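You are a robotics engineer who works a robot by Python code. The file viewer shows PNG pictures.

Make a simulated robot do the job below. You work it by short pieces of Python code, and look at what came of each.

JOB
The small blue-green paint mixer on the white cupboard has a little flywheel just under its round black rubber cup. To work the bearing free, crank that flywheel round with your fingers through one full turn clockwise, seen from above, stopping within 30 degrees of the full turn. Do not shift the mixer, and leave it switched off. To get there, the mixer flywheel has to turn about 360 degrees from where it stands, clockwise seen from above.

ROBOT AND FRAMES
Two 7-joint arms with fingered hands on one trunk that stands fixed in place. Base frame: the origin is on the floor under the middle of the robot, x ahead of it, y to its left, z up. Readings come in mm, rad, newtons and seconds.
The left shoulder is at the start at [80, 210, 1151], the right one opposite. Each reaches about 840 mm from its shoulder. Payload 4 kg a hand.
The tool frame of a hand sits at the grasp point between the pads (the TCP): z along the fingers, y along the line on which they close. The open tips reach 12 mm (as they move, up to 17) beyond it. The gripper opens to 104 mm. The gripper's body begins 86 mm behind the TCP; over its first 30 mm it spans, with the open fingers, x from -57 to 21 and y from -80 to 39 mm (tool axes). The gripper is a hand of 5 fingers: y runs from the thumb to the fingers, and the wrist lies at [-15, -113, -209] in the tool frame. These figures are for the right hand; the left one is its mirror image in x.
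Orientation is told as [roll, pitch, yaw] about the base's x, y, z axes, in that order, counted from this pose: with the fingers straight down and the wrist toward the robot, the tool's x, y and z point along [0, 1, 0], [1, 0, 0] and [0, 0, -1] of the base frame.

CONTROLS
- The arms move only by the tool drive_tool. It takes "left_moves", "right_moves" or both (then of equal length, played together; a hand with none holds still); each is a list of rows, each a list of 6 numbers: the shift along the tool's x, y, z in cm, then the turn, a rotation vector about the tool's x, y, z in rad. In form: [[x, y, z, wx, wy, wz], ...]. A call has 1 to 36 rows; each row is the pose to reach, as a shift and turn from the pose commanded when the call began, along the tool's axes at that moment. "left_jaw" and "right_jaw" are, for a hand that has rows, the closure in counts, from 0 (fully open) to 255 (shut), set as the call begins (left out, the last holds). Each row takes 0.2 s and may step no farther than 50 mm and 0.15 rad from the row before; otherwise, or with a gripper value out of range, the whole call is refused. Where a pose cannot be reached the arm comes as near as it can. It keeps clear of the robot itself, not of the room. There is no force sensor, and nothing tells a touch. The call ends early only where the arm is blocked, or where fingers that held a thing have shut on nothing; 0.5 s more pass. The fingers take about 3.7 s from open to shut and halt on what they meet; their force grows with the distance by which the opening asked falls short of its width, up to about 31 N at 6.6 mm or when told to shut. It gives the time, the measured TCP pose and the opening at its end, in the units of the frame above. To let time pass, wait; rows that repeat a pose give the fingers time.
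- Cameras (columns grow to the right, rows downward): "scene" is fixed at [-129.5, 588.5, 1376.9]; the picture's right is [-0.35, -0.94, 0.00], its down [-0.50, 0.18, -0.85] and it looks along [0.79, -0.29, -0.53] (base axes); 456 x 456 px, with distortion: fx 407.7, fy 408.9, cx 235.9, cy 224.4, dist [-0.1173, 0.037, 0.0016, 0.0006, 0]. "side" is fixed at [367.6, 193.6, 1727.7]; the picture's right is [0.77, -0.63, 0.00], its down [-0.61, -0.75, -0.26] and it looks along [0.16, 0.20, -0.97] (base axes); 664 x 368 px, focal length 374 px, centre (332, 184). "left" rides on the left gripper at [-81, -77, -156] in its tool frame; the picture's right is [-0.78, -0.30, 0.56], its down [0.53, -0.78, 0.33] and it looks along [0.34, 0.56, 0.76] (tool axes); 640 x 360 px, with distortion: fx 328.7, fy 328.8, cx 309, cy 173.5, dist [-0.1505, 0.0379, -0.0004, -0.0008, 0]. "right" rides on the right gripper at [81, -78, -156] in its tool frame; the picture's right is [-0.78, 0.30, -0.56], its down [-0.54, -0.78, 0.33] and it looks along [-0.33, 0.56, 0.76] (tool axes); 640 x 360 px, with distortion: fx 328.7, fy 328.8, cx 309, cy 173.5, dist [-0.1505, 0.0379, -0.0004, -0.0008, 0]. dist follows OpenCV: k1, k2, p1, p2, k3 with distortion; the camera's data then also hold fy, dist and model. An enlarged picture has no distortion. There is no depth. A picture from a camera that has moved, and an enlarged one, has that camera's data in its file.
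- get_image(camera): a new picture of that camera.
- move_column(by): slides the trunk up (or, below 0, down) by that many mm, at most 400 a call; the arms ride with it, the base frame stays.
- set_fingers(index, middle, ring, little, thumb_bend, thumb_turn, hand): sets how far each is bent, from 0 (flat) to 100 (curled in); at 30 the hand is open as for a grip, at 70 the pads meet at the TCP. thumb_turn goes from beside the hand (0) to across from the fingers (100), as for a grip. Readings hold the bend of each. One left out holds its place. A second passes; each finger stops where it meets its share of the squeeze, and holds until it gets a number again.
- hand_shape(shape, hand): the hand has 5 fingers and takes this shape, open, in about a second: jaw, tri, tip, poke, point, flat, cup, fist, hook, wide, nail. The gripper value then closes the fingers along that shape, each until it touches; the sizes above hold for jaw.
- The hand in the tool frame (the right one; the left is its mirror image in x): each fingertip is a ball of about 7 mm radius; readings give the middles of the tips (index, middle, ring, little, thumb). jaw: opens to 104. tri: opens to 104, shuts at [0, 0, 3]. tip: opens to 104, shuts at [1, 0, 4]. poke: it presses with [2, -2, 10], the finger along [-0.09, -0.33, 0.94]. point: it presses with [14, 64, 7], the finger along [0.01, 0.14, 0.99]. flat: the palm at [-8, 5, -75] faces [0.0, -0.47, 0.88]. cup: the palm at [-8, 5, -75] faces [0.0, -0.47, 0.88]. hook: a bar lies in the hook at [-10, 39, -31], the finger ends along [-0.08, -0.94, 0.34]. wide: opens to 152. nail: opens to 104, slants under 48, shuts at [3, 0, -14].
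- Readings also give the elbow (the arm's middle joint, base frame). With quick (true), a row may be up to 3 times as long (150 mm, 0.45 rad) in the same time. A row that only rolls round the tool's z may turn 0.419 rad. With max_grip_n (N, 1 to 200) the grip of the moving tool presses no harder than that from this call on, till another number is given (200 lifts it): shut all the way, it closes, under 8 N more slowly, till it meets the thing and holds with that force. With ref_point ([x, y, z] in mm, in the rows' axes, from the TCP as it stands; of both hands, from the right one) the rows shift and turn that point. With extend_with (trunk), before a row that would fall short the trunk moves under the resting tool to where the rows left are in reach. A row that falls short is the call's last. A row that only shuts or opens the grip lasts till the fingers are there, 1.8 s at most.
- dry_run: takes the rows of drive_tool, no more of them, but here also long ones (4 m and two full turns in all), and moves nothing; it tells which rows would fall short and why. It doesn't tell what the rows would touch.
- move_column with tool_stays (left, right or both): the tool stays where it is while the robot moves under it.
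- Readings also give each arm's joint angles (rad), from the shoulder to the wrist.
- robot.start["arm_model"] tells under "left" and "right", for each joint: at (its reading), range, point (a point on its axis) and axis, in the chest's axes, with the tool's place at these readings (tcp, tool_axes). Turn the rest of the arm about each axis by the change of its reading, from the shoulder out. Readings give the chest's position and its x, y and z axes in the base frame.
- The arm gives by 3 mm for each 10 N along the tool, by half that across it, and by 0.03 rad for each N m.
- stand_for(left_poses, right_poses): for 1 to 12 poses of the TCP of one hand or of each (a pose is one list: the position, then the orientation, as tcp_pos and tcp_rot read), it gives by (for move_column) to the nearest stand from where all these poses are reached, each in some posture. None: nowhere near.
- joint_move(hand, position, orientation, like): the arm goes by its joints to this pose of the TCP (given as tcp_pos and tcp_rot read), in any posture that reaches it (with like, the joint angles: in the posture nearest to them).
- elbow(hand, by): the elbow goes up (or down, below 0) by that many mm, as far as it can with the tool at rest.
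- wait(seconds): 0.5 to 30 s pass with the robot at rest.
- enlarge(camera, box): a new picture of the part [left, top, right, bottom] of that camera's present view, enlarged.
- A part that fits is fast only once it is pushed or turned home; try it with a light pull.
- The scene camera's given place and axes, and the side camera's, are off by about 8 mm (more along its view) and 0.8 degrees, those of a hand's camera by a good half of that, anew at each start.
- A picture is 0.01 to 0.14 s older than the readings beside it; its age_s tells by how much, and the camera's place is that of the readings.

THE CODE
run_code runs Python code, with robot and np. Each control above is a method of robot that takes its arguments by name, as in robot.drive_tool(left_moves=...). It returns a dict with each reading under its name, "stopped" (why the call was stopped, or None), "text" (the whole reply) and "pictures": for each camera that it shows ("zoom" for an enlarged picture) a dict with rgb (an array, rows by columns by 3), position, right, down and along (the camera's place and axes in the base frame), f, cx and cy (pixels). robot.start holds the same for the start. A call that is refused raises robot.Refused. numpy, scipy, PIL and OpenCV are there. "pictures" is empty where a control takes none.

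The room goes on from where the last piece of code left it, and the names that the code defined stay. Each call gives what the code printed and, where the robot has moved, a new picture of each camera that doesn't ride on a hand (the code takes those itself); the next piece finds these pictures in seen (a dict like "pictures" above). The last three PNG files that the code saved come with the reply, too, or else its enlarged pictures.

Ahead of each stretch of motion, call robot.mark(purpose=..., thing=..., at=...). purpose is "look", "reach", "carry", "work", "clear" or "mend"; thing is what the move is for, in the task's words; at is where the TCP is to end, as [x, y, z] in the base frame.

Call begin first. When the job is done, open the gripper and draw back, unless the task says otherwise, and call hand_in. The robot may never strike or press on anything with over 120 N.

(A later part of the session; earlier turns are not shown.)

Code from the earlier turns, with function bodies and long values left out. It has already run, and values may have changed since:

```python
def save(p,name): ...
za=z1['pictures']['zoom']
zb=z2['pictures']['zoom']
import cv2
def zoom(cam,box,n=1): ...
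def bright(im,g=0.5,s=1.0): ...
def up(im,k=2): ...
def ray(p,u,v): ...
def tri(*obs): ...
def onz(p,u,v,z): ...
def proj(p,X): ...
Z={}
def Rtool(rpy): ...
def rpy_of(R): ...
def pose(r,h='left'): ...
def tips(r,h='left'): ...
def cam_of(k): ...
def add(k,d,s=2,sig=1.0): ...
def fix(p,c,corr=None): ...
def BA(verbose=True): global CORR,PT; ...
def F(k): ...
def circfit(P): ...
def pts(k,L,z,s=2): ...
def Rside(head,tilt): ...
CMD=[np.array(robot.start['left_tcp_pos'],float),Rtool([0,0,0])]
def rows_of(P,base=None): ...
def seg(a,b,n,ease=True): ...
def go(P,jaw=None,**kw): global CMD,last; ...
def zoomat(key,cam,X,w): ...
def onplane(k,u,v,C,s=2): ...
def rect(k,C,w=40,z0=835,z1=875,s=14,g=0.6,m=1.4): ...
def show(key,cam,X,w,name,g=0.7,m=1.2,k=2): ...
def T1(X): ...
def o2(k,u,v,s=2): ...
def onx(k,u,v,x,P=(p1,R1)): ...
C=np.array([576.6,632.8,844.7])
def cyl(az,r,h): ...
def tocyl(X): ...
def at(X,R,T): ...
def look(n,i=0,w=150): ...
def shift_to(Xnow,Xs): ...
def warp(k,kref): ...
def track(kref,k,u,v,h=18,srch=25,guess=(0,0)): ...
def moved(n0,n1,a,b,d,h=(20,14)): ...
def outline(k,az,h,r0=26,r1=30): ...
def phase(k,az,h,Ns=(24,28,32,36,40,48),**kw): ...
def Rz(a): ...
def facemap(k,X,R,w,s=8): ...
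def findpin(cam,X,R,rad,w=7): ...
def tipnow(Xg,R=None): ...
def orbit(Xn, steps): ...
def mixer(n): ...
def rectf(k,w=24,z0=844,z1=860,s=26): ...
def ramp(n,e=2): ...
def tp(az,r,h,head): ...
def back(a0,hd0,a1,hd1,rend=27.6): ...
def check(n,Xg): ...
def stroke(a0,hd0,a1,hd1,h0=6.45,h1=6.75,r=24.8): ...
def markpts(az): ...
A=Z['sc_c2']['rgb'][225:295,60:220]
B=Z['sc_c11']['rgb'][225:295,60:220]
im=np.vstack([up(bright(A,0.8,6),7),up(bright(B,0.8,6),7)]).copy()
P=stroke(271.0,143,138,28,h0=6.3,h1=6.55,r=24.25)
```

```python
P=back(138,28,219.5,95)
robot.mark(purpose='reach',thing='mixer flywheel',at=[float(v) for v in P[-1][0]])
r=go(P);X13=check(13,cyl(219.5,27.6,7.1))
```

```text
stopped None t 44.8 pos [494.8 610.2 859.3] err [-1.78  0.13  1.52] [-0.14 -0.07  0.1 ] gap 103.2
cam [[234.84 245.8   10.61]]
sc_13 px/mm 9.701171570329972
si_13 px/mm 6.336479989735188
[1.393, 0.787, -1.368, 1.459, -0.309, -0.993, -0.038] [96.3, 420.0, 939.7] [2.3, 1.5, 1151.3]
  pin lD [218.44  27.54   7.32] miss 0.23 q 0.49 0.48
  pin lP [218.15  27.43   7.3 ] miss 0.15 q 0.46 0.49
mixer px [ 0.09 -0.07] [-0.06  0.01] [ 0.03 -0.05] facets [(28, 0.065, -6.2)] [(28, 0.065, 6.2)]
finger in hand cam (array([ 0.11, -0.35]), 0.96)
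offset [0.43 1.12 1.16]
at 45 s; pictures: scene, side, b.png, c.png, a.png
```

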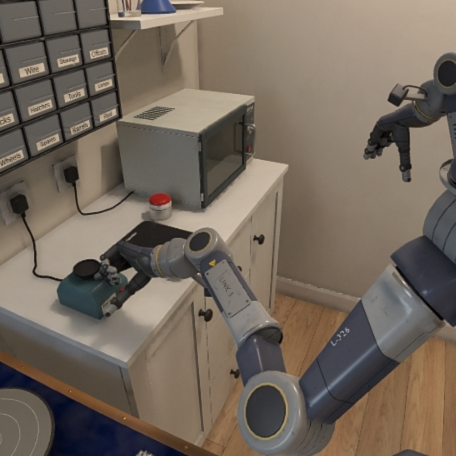

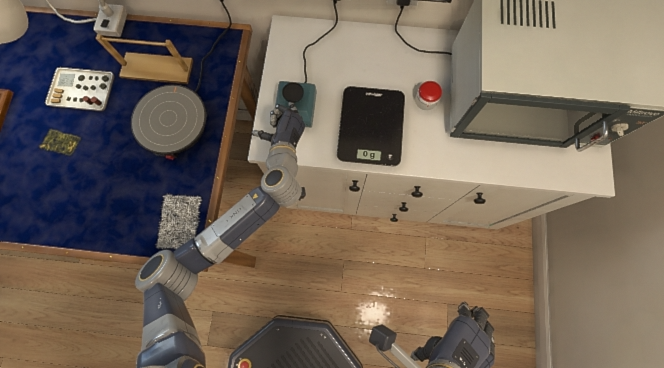

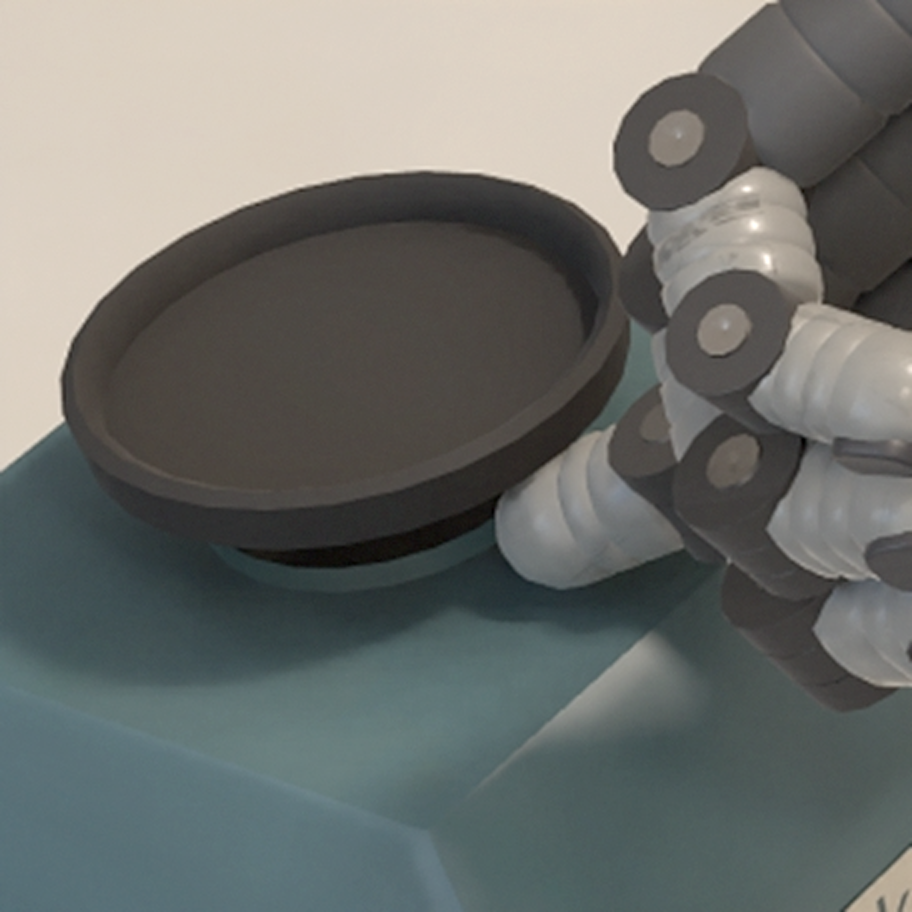

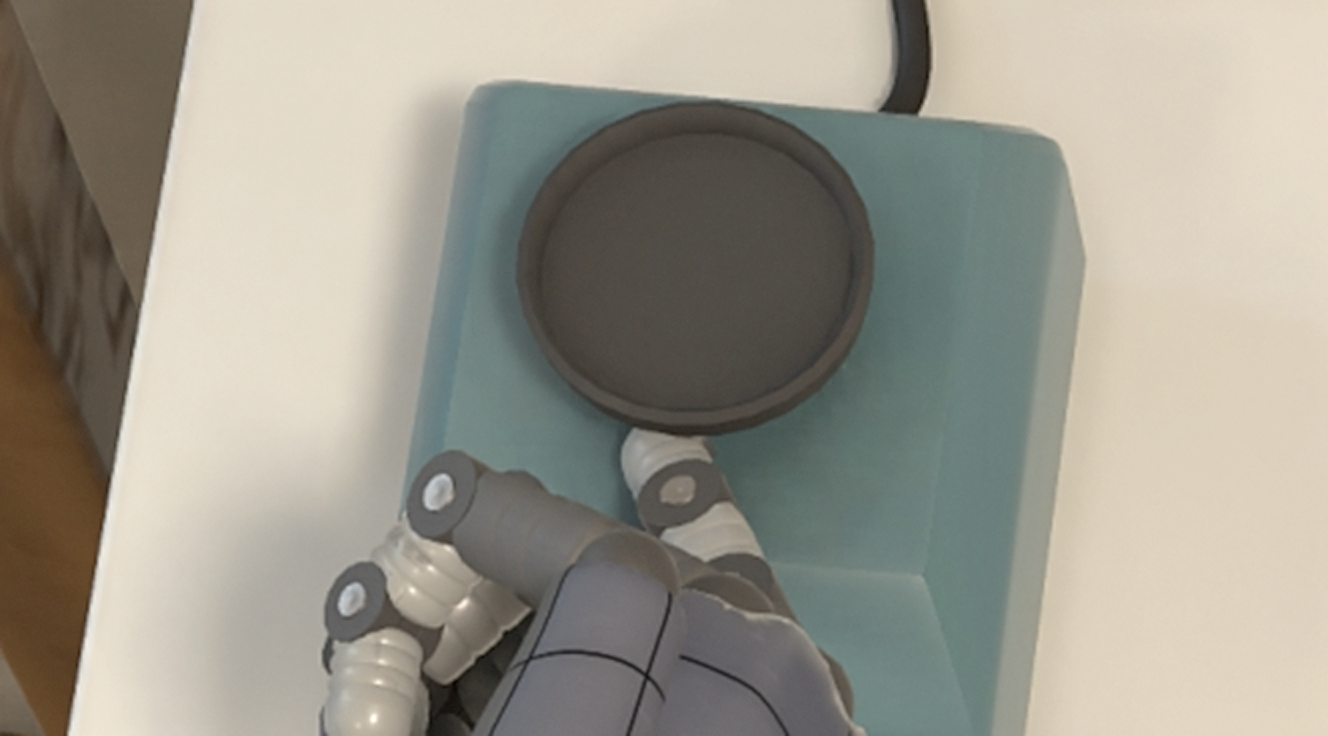

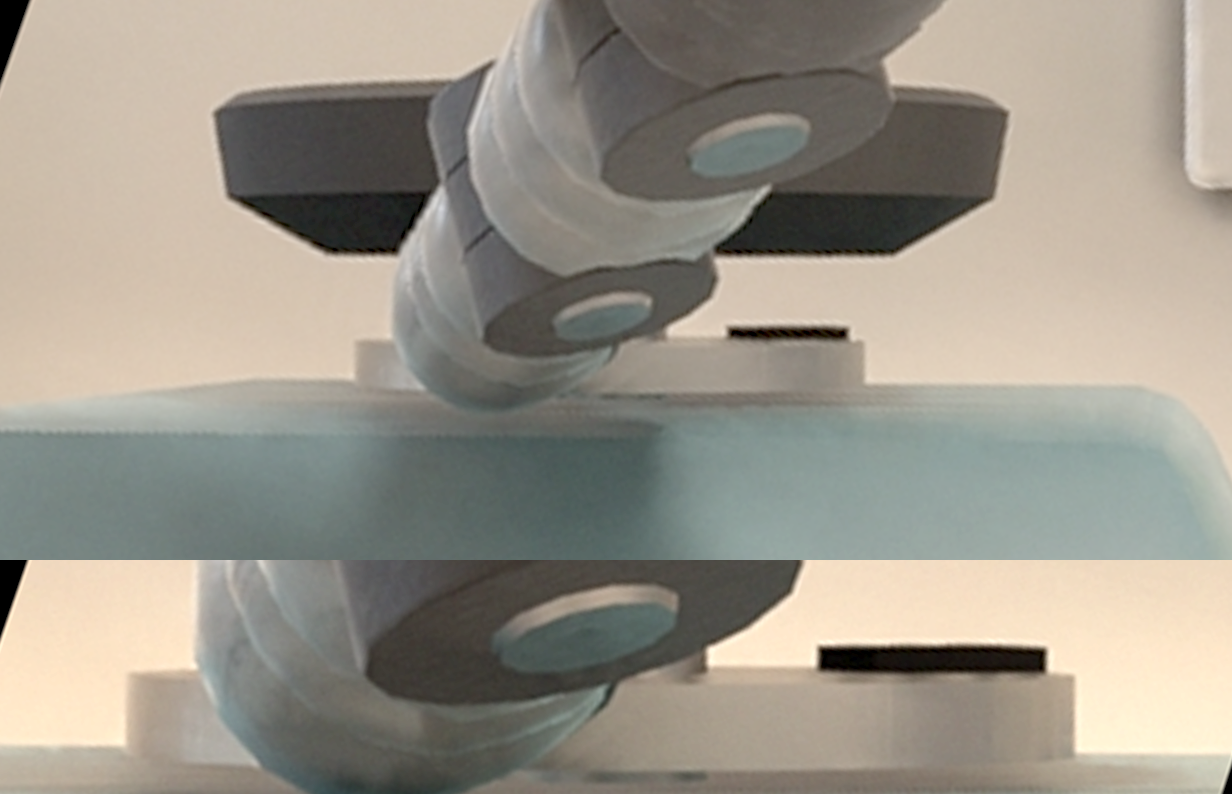

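```python
P=stroke(218.7,95,191.5,69,h0=6.6,h1=6.7,r=24.45);print(len(P))
robot.mark(purpose='work',thing='mixer flywheel',at=[float(v) for v in P[-1][0]])
r=go(P);X14=check(14,cyl(191,24.6,6.8))
```

```text
11
stopped None t 47.5 pos [496.3 647.7 859.2] err [-1.49 -0.95  1.82] [ 0.09  0.33 -0.14] gap 103.3
cam [[208.99 243.05  11.7 ]]
sc_14 px/mm 9.709245864225883
si_14 px/mm 6.324541691084093
[1.684, 1.063, -1.651, 1.4, 0.23, -0.346, -0.358] [29.0, 470.3, 1005.8] [1.9, 1.5, 1151.3]
  pin lD [193.89  25.23   7.71] miss 0.26 q 0.44 0.46
  pin lP [193.79  24.9    7.6 ] miss 0.33 q 0.38 0.41
mixer px [ 0.04 -0.07] [ 0.   -0.08] [ 0.09 -0.11] facets [(28, 0.071, -5.2)] [(28, 0.048, 5.9)]
finger in hand cam (array([ 4.06, -5.08]), 0.93)
offset [ 0.32 -0.52  1.91]
at 47 s; pictures: scene, side, b.png, c.png, a.png
```

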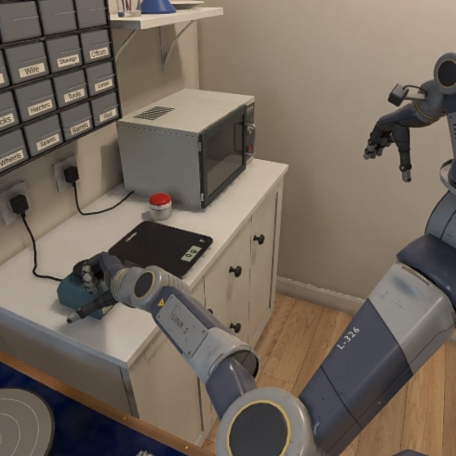

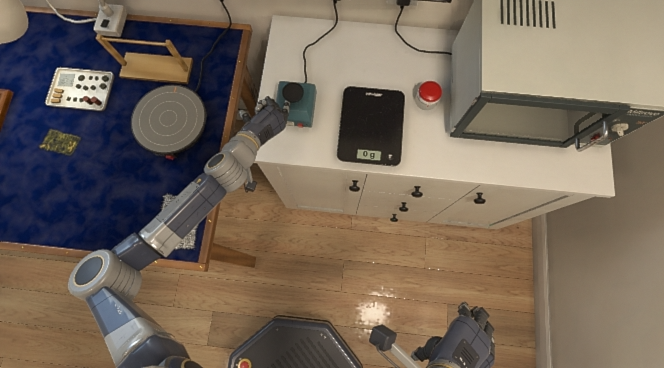

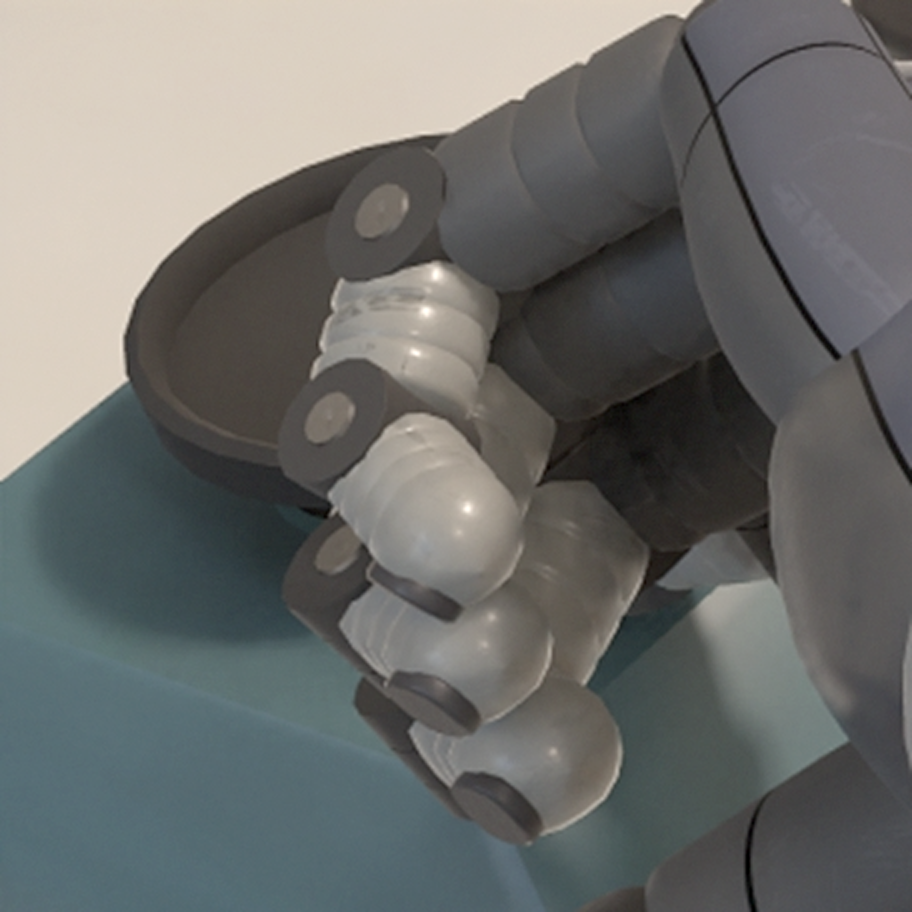

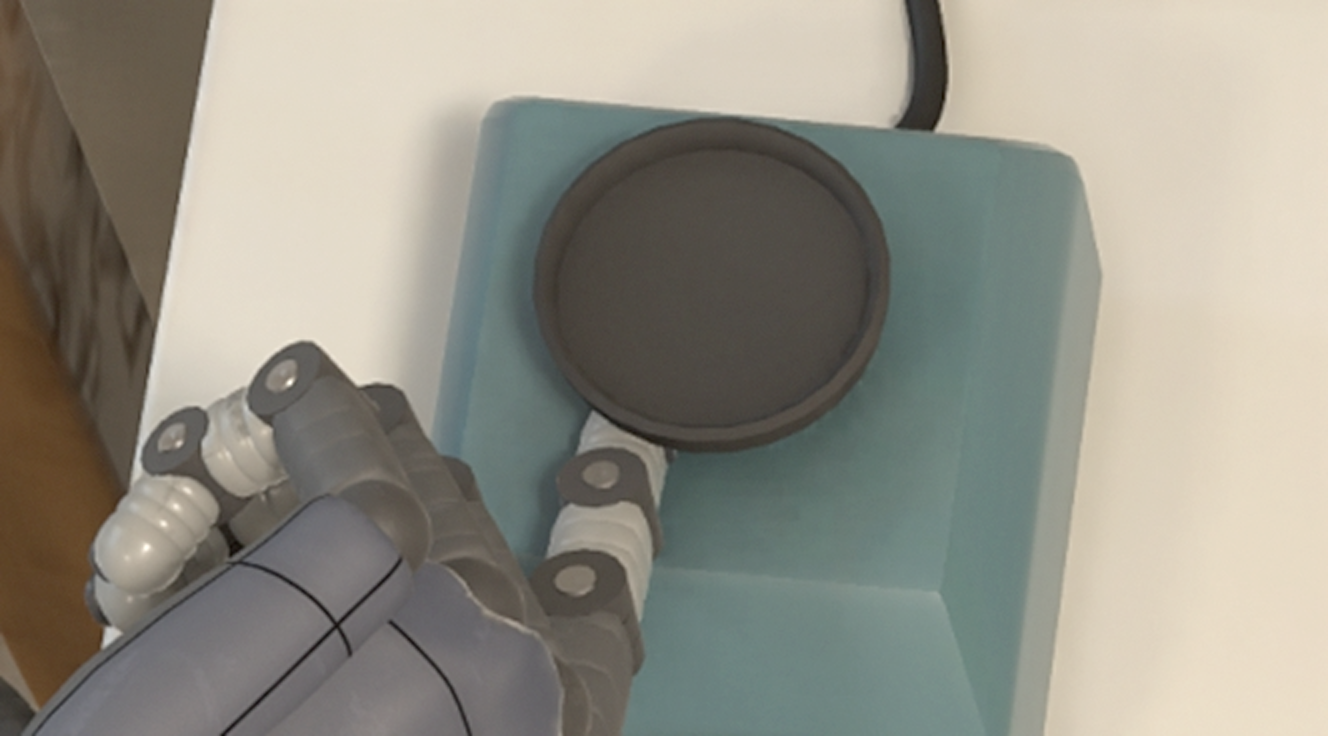

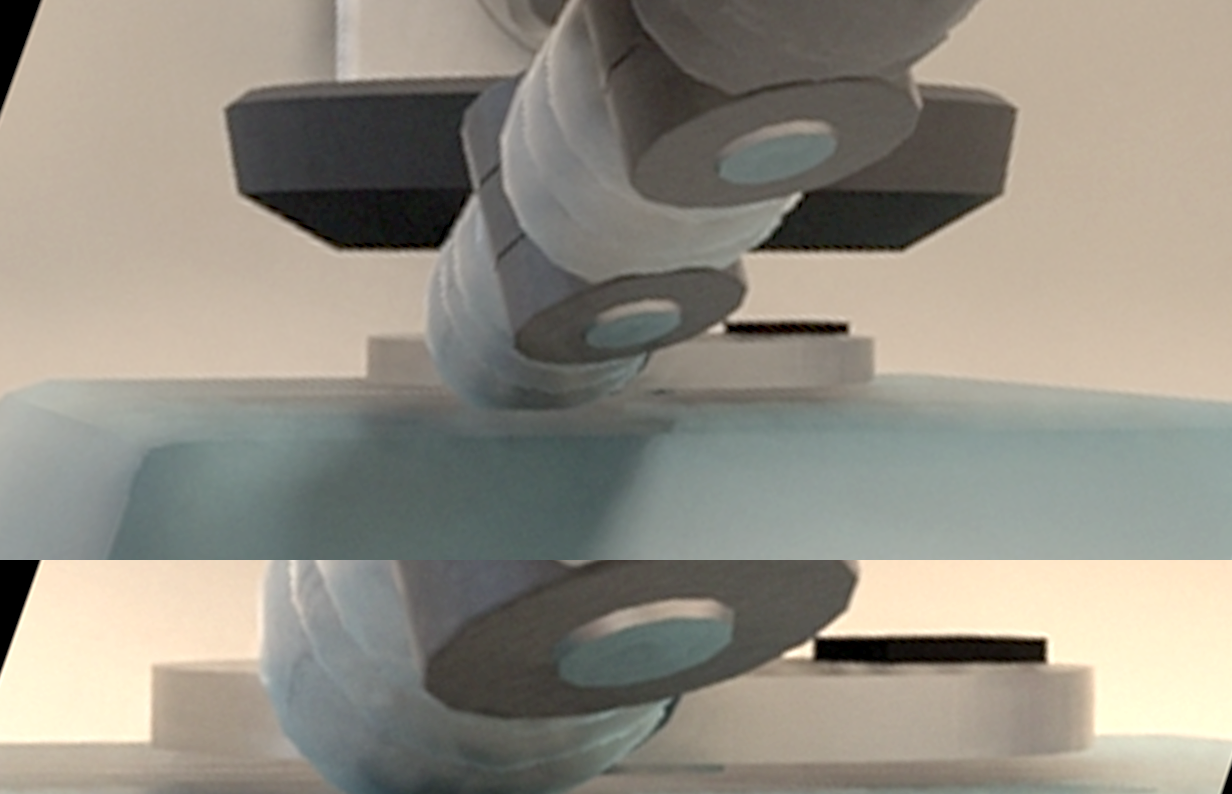

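```python
P=[tp(191.5-8.5*t,24.5,6.6,69-8*t) for t in (0.2,0.5,0.8,1.0)]
robot.mark(purpose='work',thing='mixer flywheel',at=[float(v) for v in P[-1][0]])
r=go(P)
P=[tp(183,26.5,6.9,61),tp(183.5,30.5,7.7,61),tp(185,38,9.5,61),tp(187,48,11,61),tp(188,56,12,61)]
robot.mark(purpose='clear',thing='mixer flywheel',at=[float(v) for v in P[-1][0]])
r=go(P);look(15,w=220);mixer(15)
zoomat('l15_m','left',C+[0,0,6],100)
save(np.vstack([rect('l15_d',C,w=44)[:,:1232],bright(rectf('l15_m',z0=846,z1=855),0.8,1.7)[:,8:1240]]),'a.png')
```

```text
stopped None t 48.6 pos [499.8 658.1 858.9] err [-0.97 -1.47  1.62] [-0.36  0.13  0.01] gap 102.8
stopped None t 49.9 pos [468.6 652.  864. ] err [-1.18 -1.06  1.32] [-0.23  0.13  0.24] gap 103.5
cam [[200.15 272.55  16.9 ]]
sc_15 px/mm 9.86913259538716
si_15 px/mm 6.4559286217663105
mixer px [-0.08 -0.05] [-0.21  0.07] [-0.13  0.1 ] facets [(28, 0.068, -6.1)] [(28, 0.064, 5.5)]
at 50 s; pictures: scene, side, b.png, c.png, a.png
```

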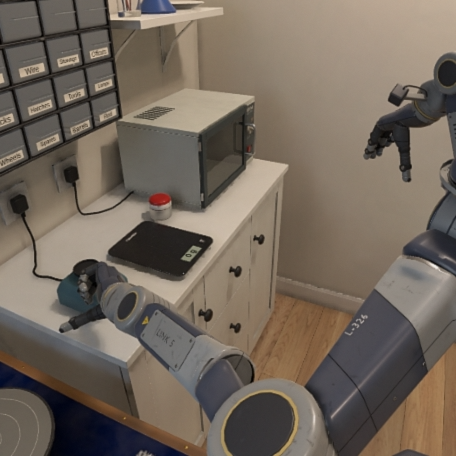

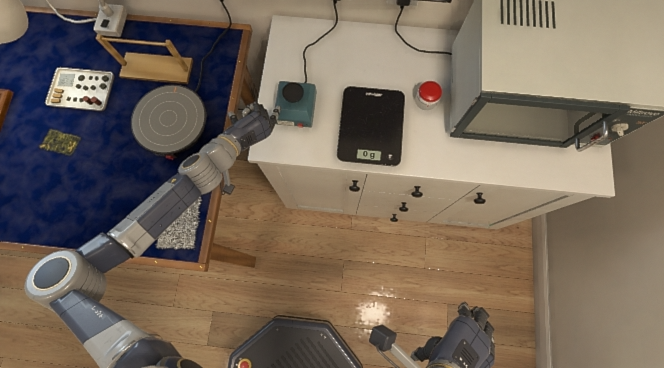

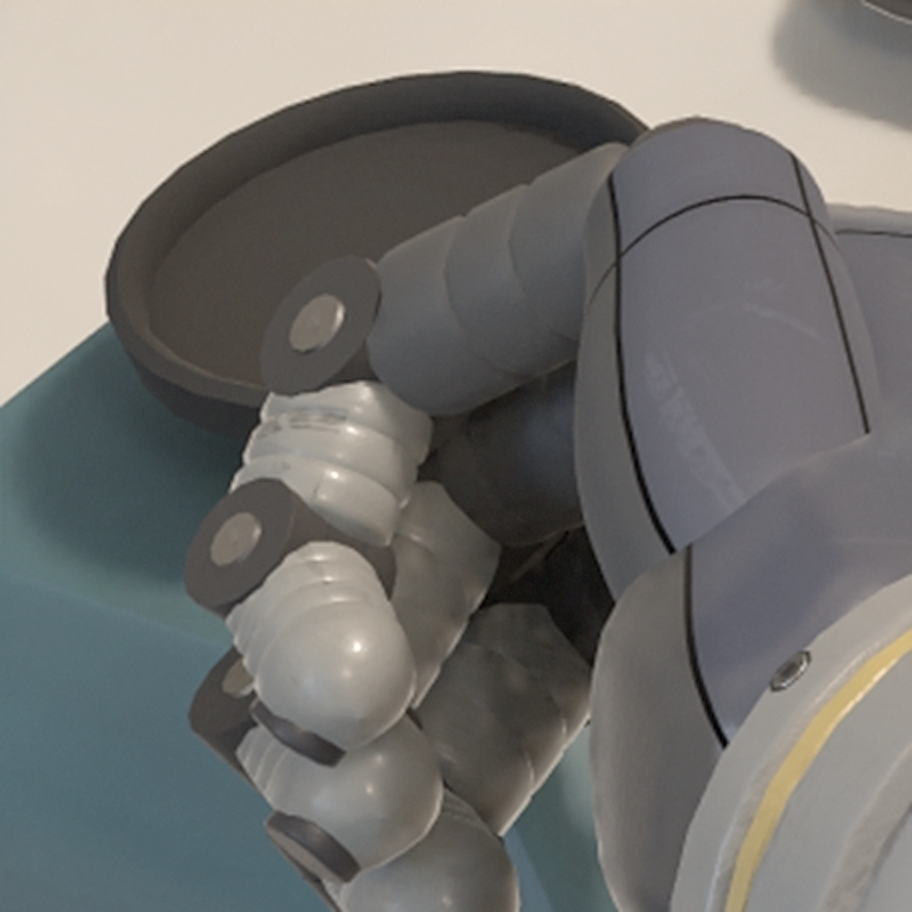

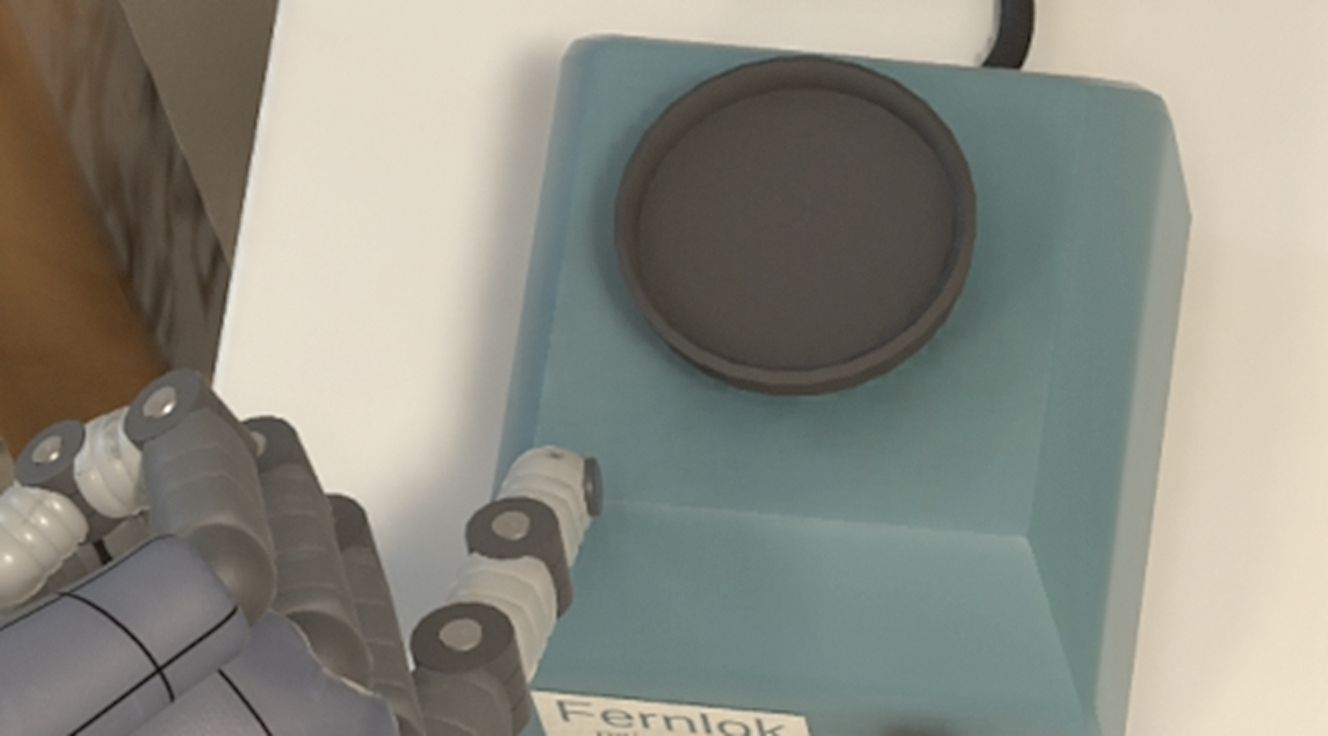

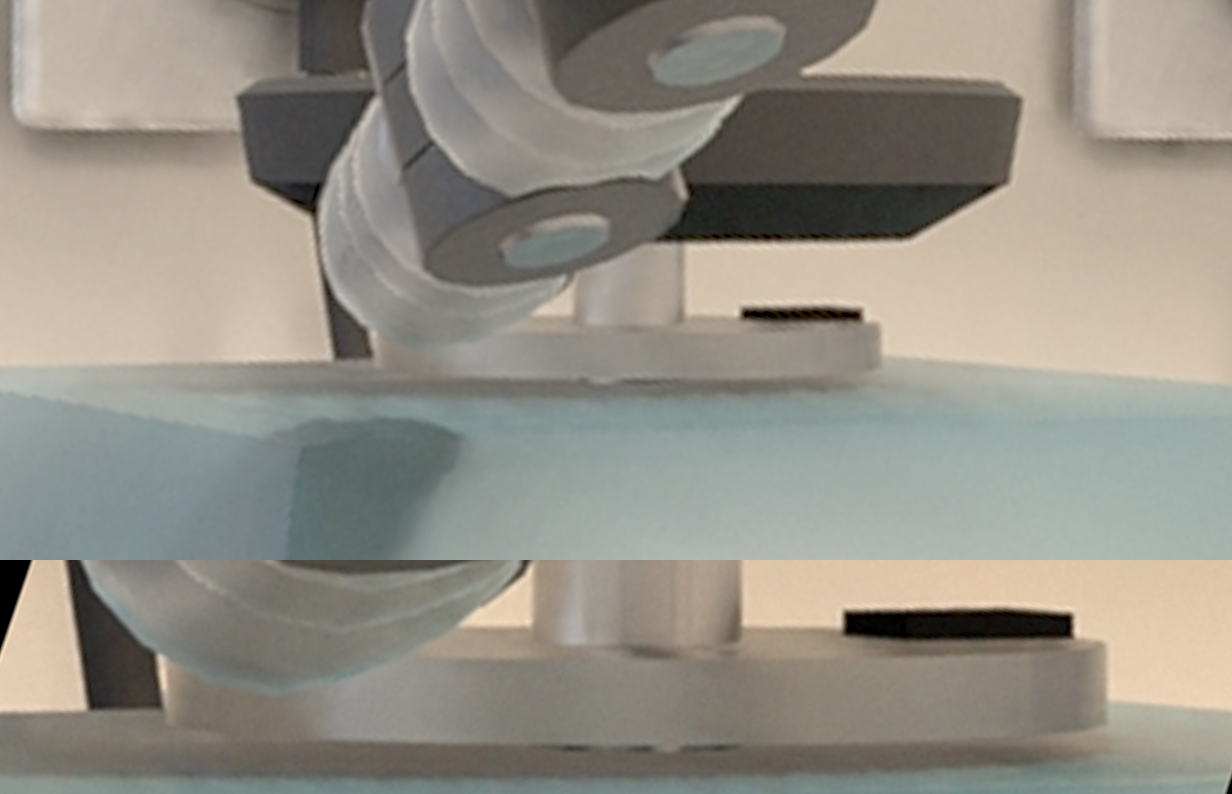

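```python
end=(np.array([400.,540.,925.]),Rside(70,33))
P=seg(CMD,end,9);print(robot.dry_run(left_moves=rows_of(P))['text'])
robot.mark(purpose='clear',thing='mixer flywheel',at=[float(v) for v in end[0]])
r=go(P,jaw=0);print(r['left_bend'],r['left_shape'],r['left_elbow'])
e1=zoom('scene',[50,245,135,330]);e2=zoom('side',[262,68,328,134])
save(np.hstack([za['rgb'],e1['rgb']]),'a.png');save(np.vstack([zb['rgb'],e2['rgb']]),'b.png')
Z['si_end']=e2;print('shift px',[track('zb','si_end',u,v)[0] for u,v in ((250,80),(440,97),(280,308),(362,321))])
show('l16_a','left',C-[0,0,20],170,'c.png')
print('start mark would be at',proj(F('l16_a'),markpts(315)).mean(0)*2)
```

```text
every row is in reach
left fingertips at the last pose, as now bent (base frame): [[455.0, 518.0, 920.0], [377.0, 518.0, 955.0], [376.0, 522.0, 971.0], [378.0, 523.0, 982.0], [344.0, 561.0, 926.0]]
stopped None t 52.2 pos [399.4 539.2 926.3] err [-0.6 -0.8  1.3] [0.08 0.03 0.  ] gap 104.0
[30.0, 30.0, 30.0, 33.0, 30.0, 97.0] jaw [-22.5, 488.7, 1195.5]
shift px [array([ 0.06, -0.08]), array([ 0.04, -0.04]), array([ 0.04, -0.05]), array([ 0.  , -0.02])]
l16_a px/mm 6.085004567934736
start mark would be at [458.72 327.73]
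at 52 s; pictures: scene, side, a.png, b.png, c.png
```

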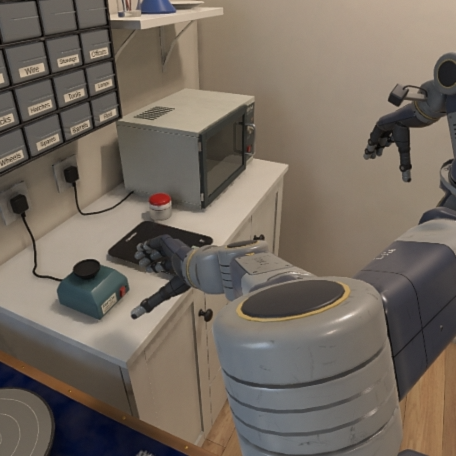

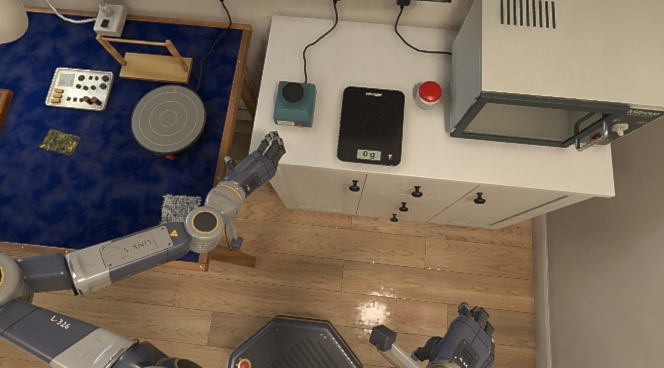

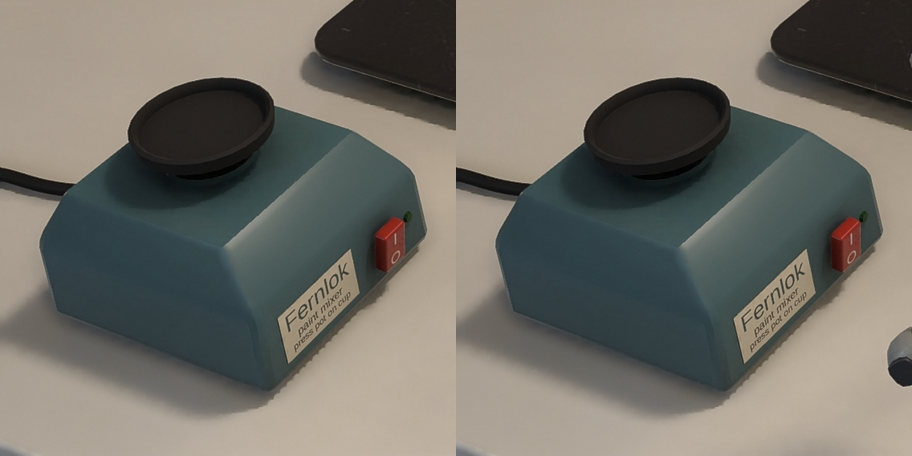

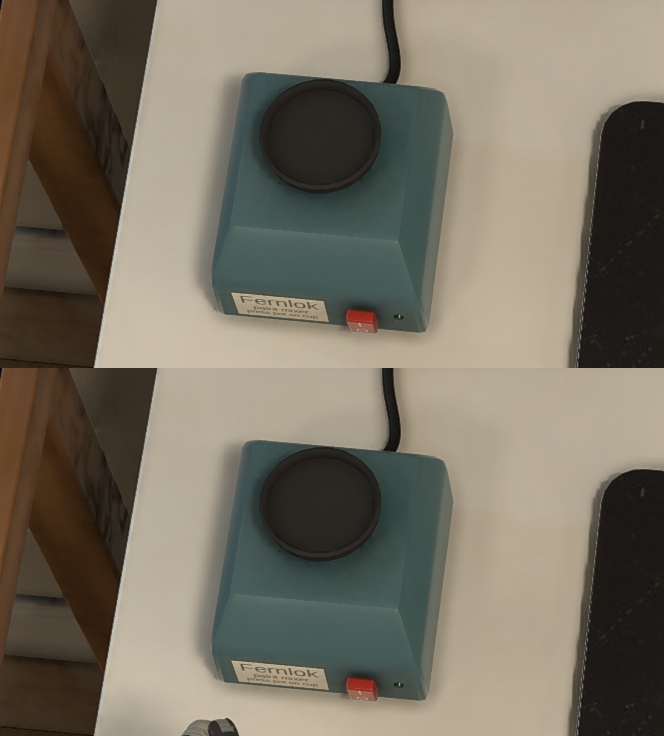

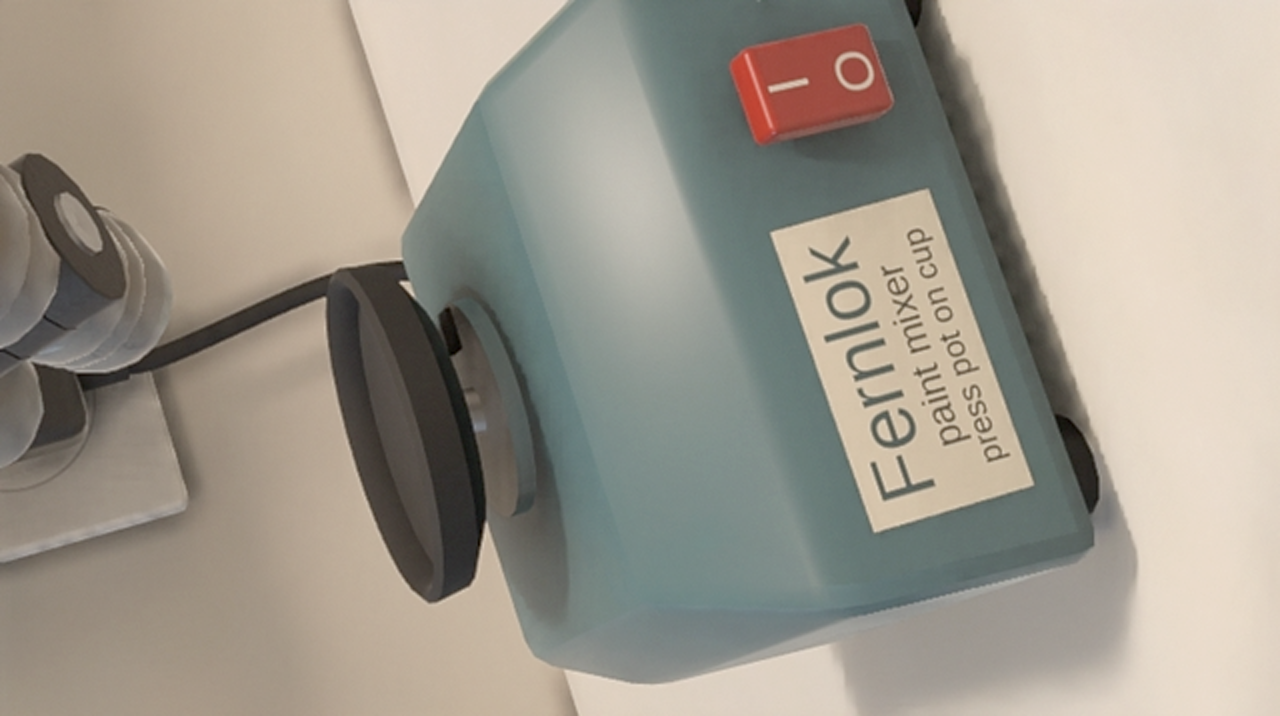

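Request:
hand_in()

```text
Handed in.
```

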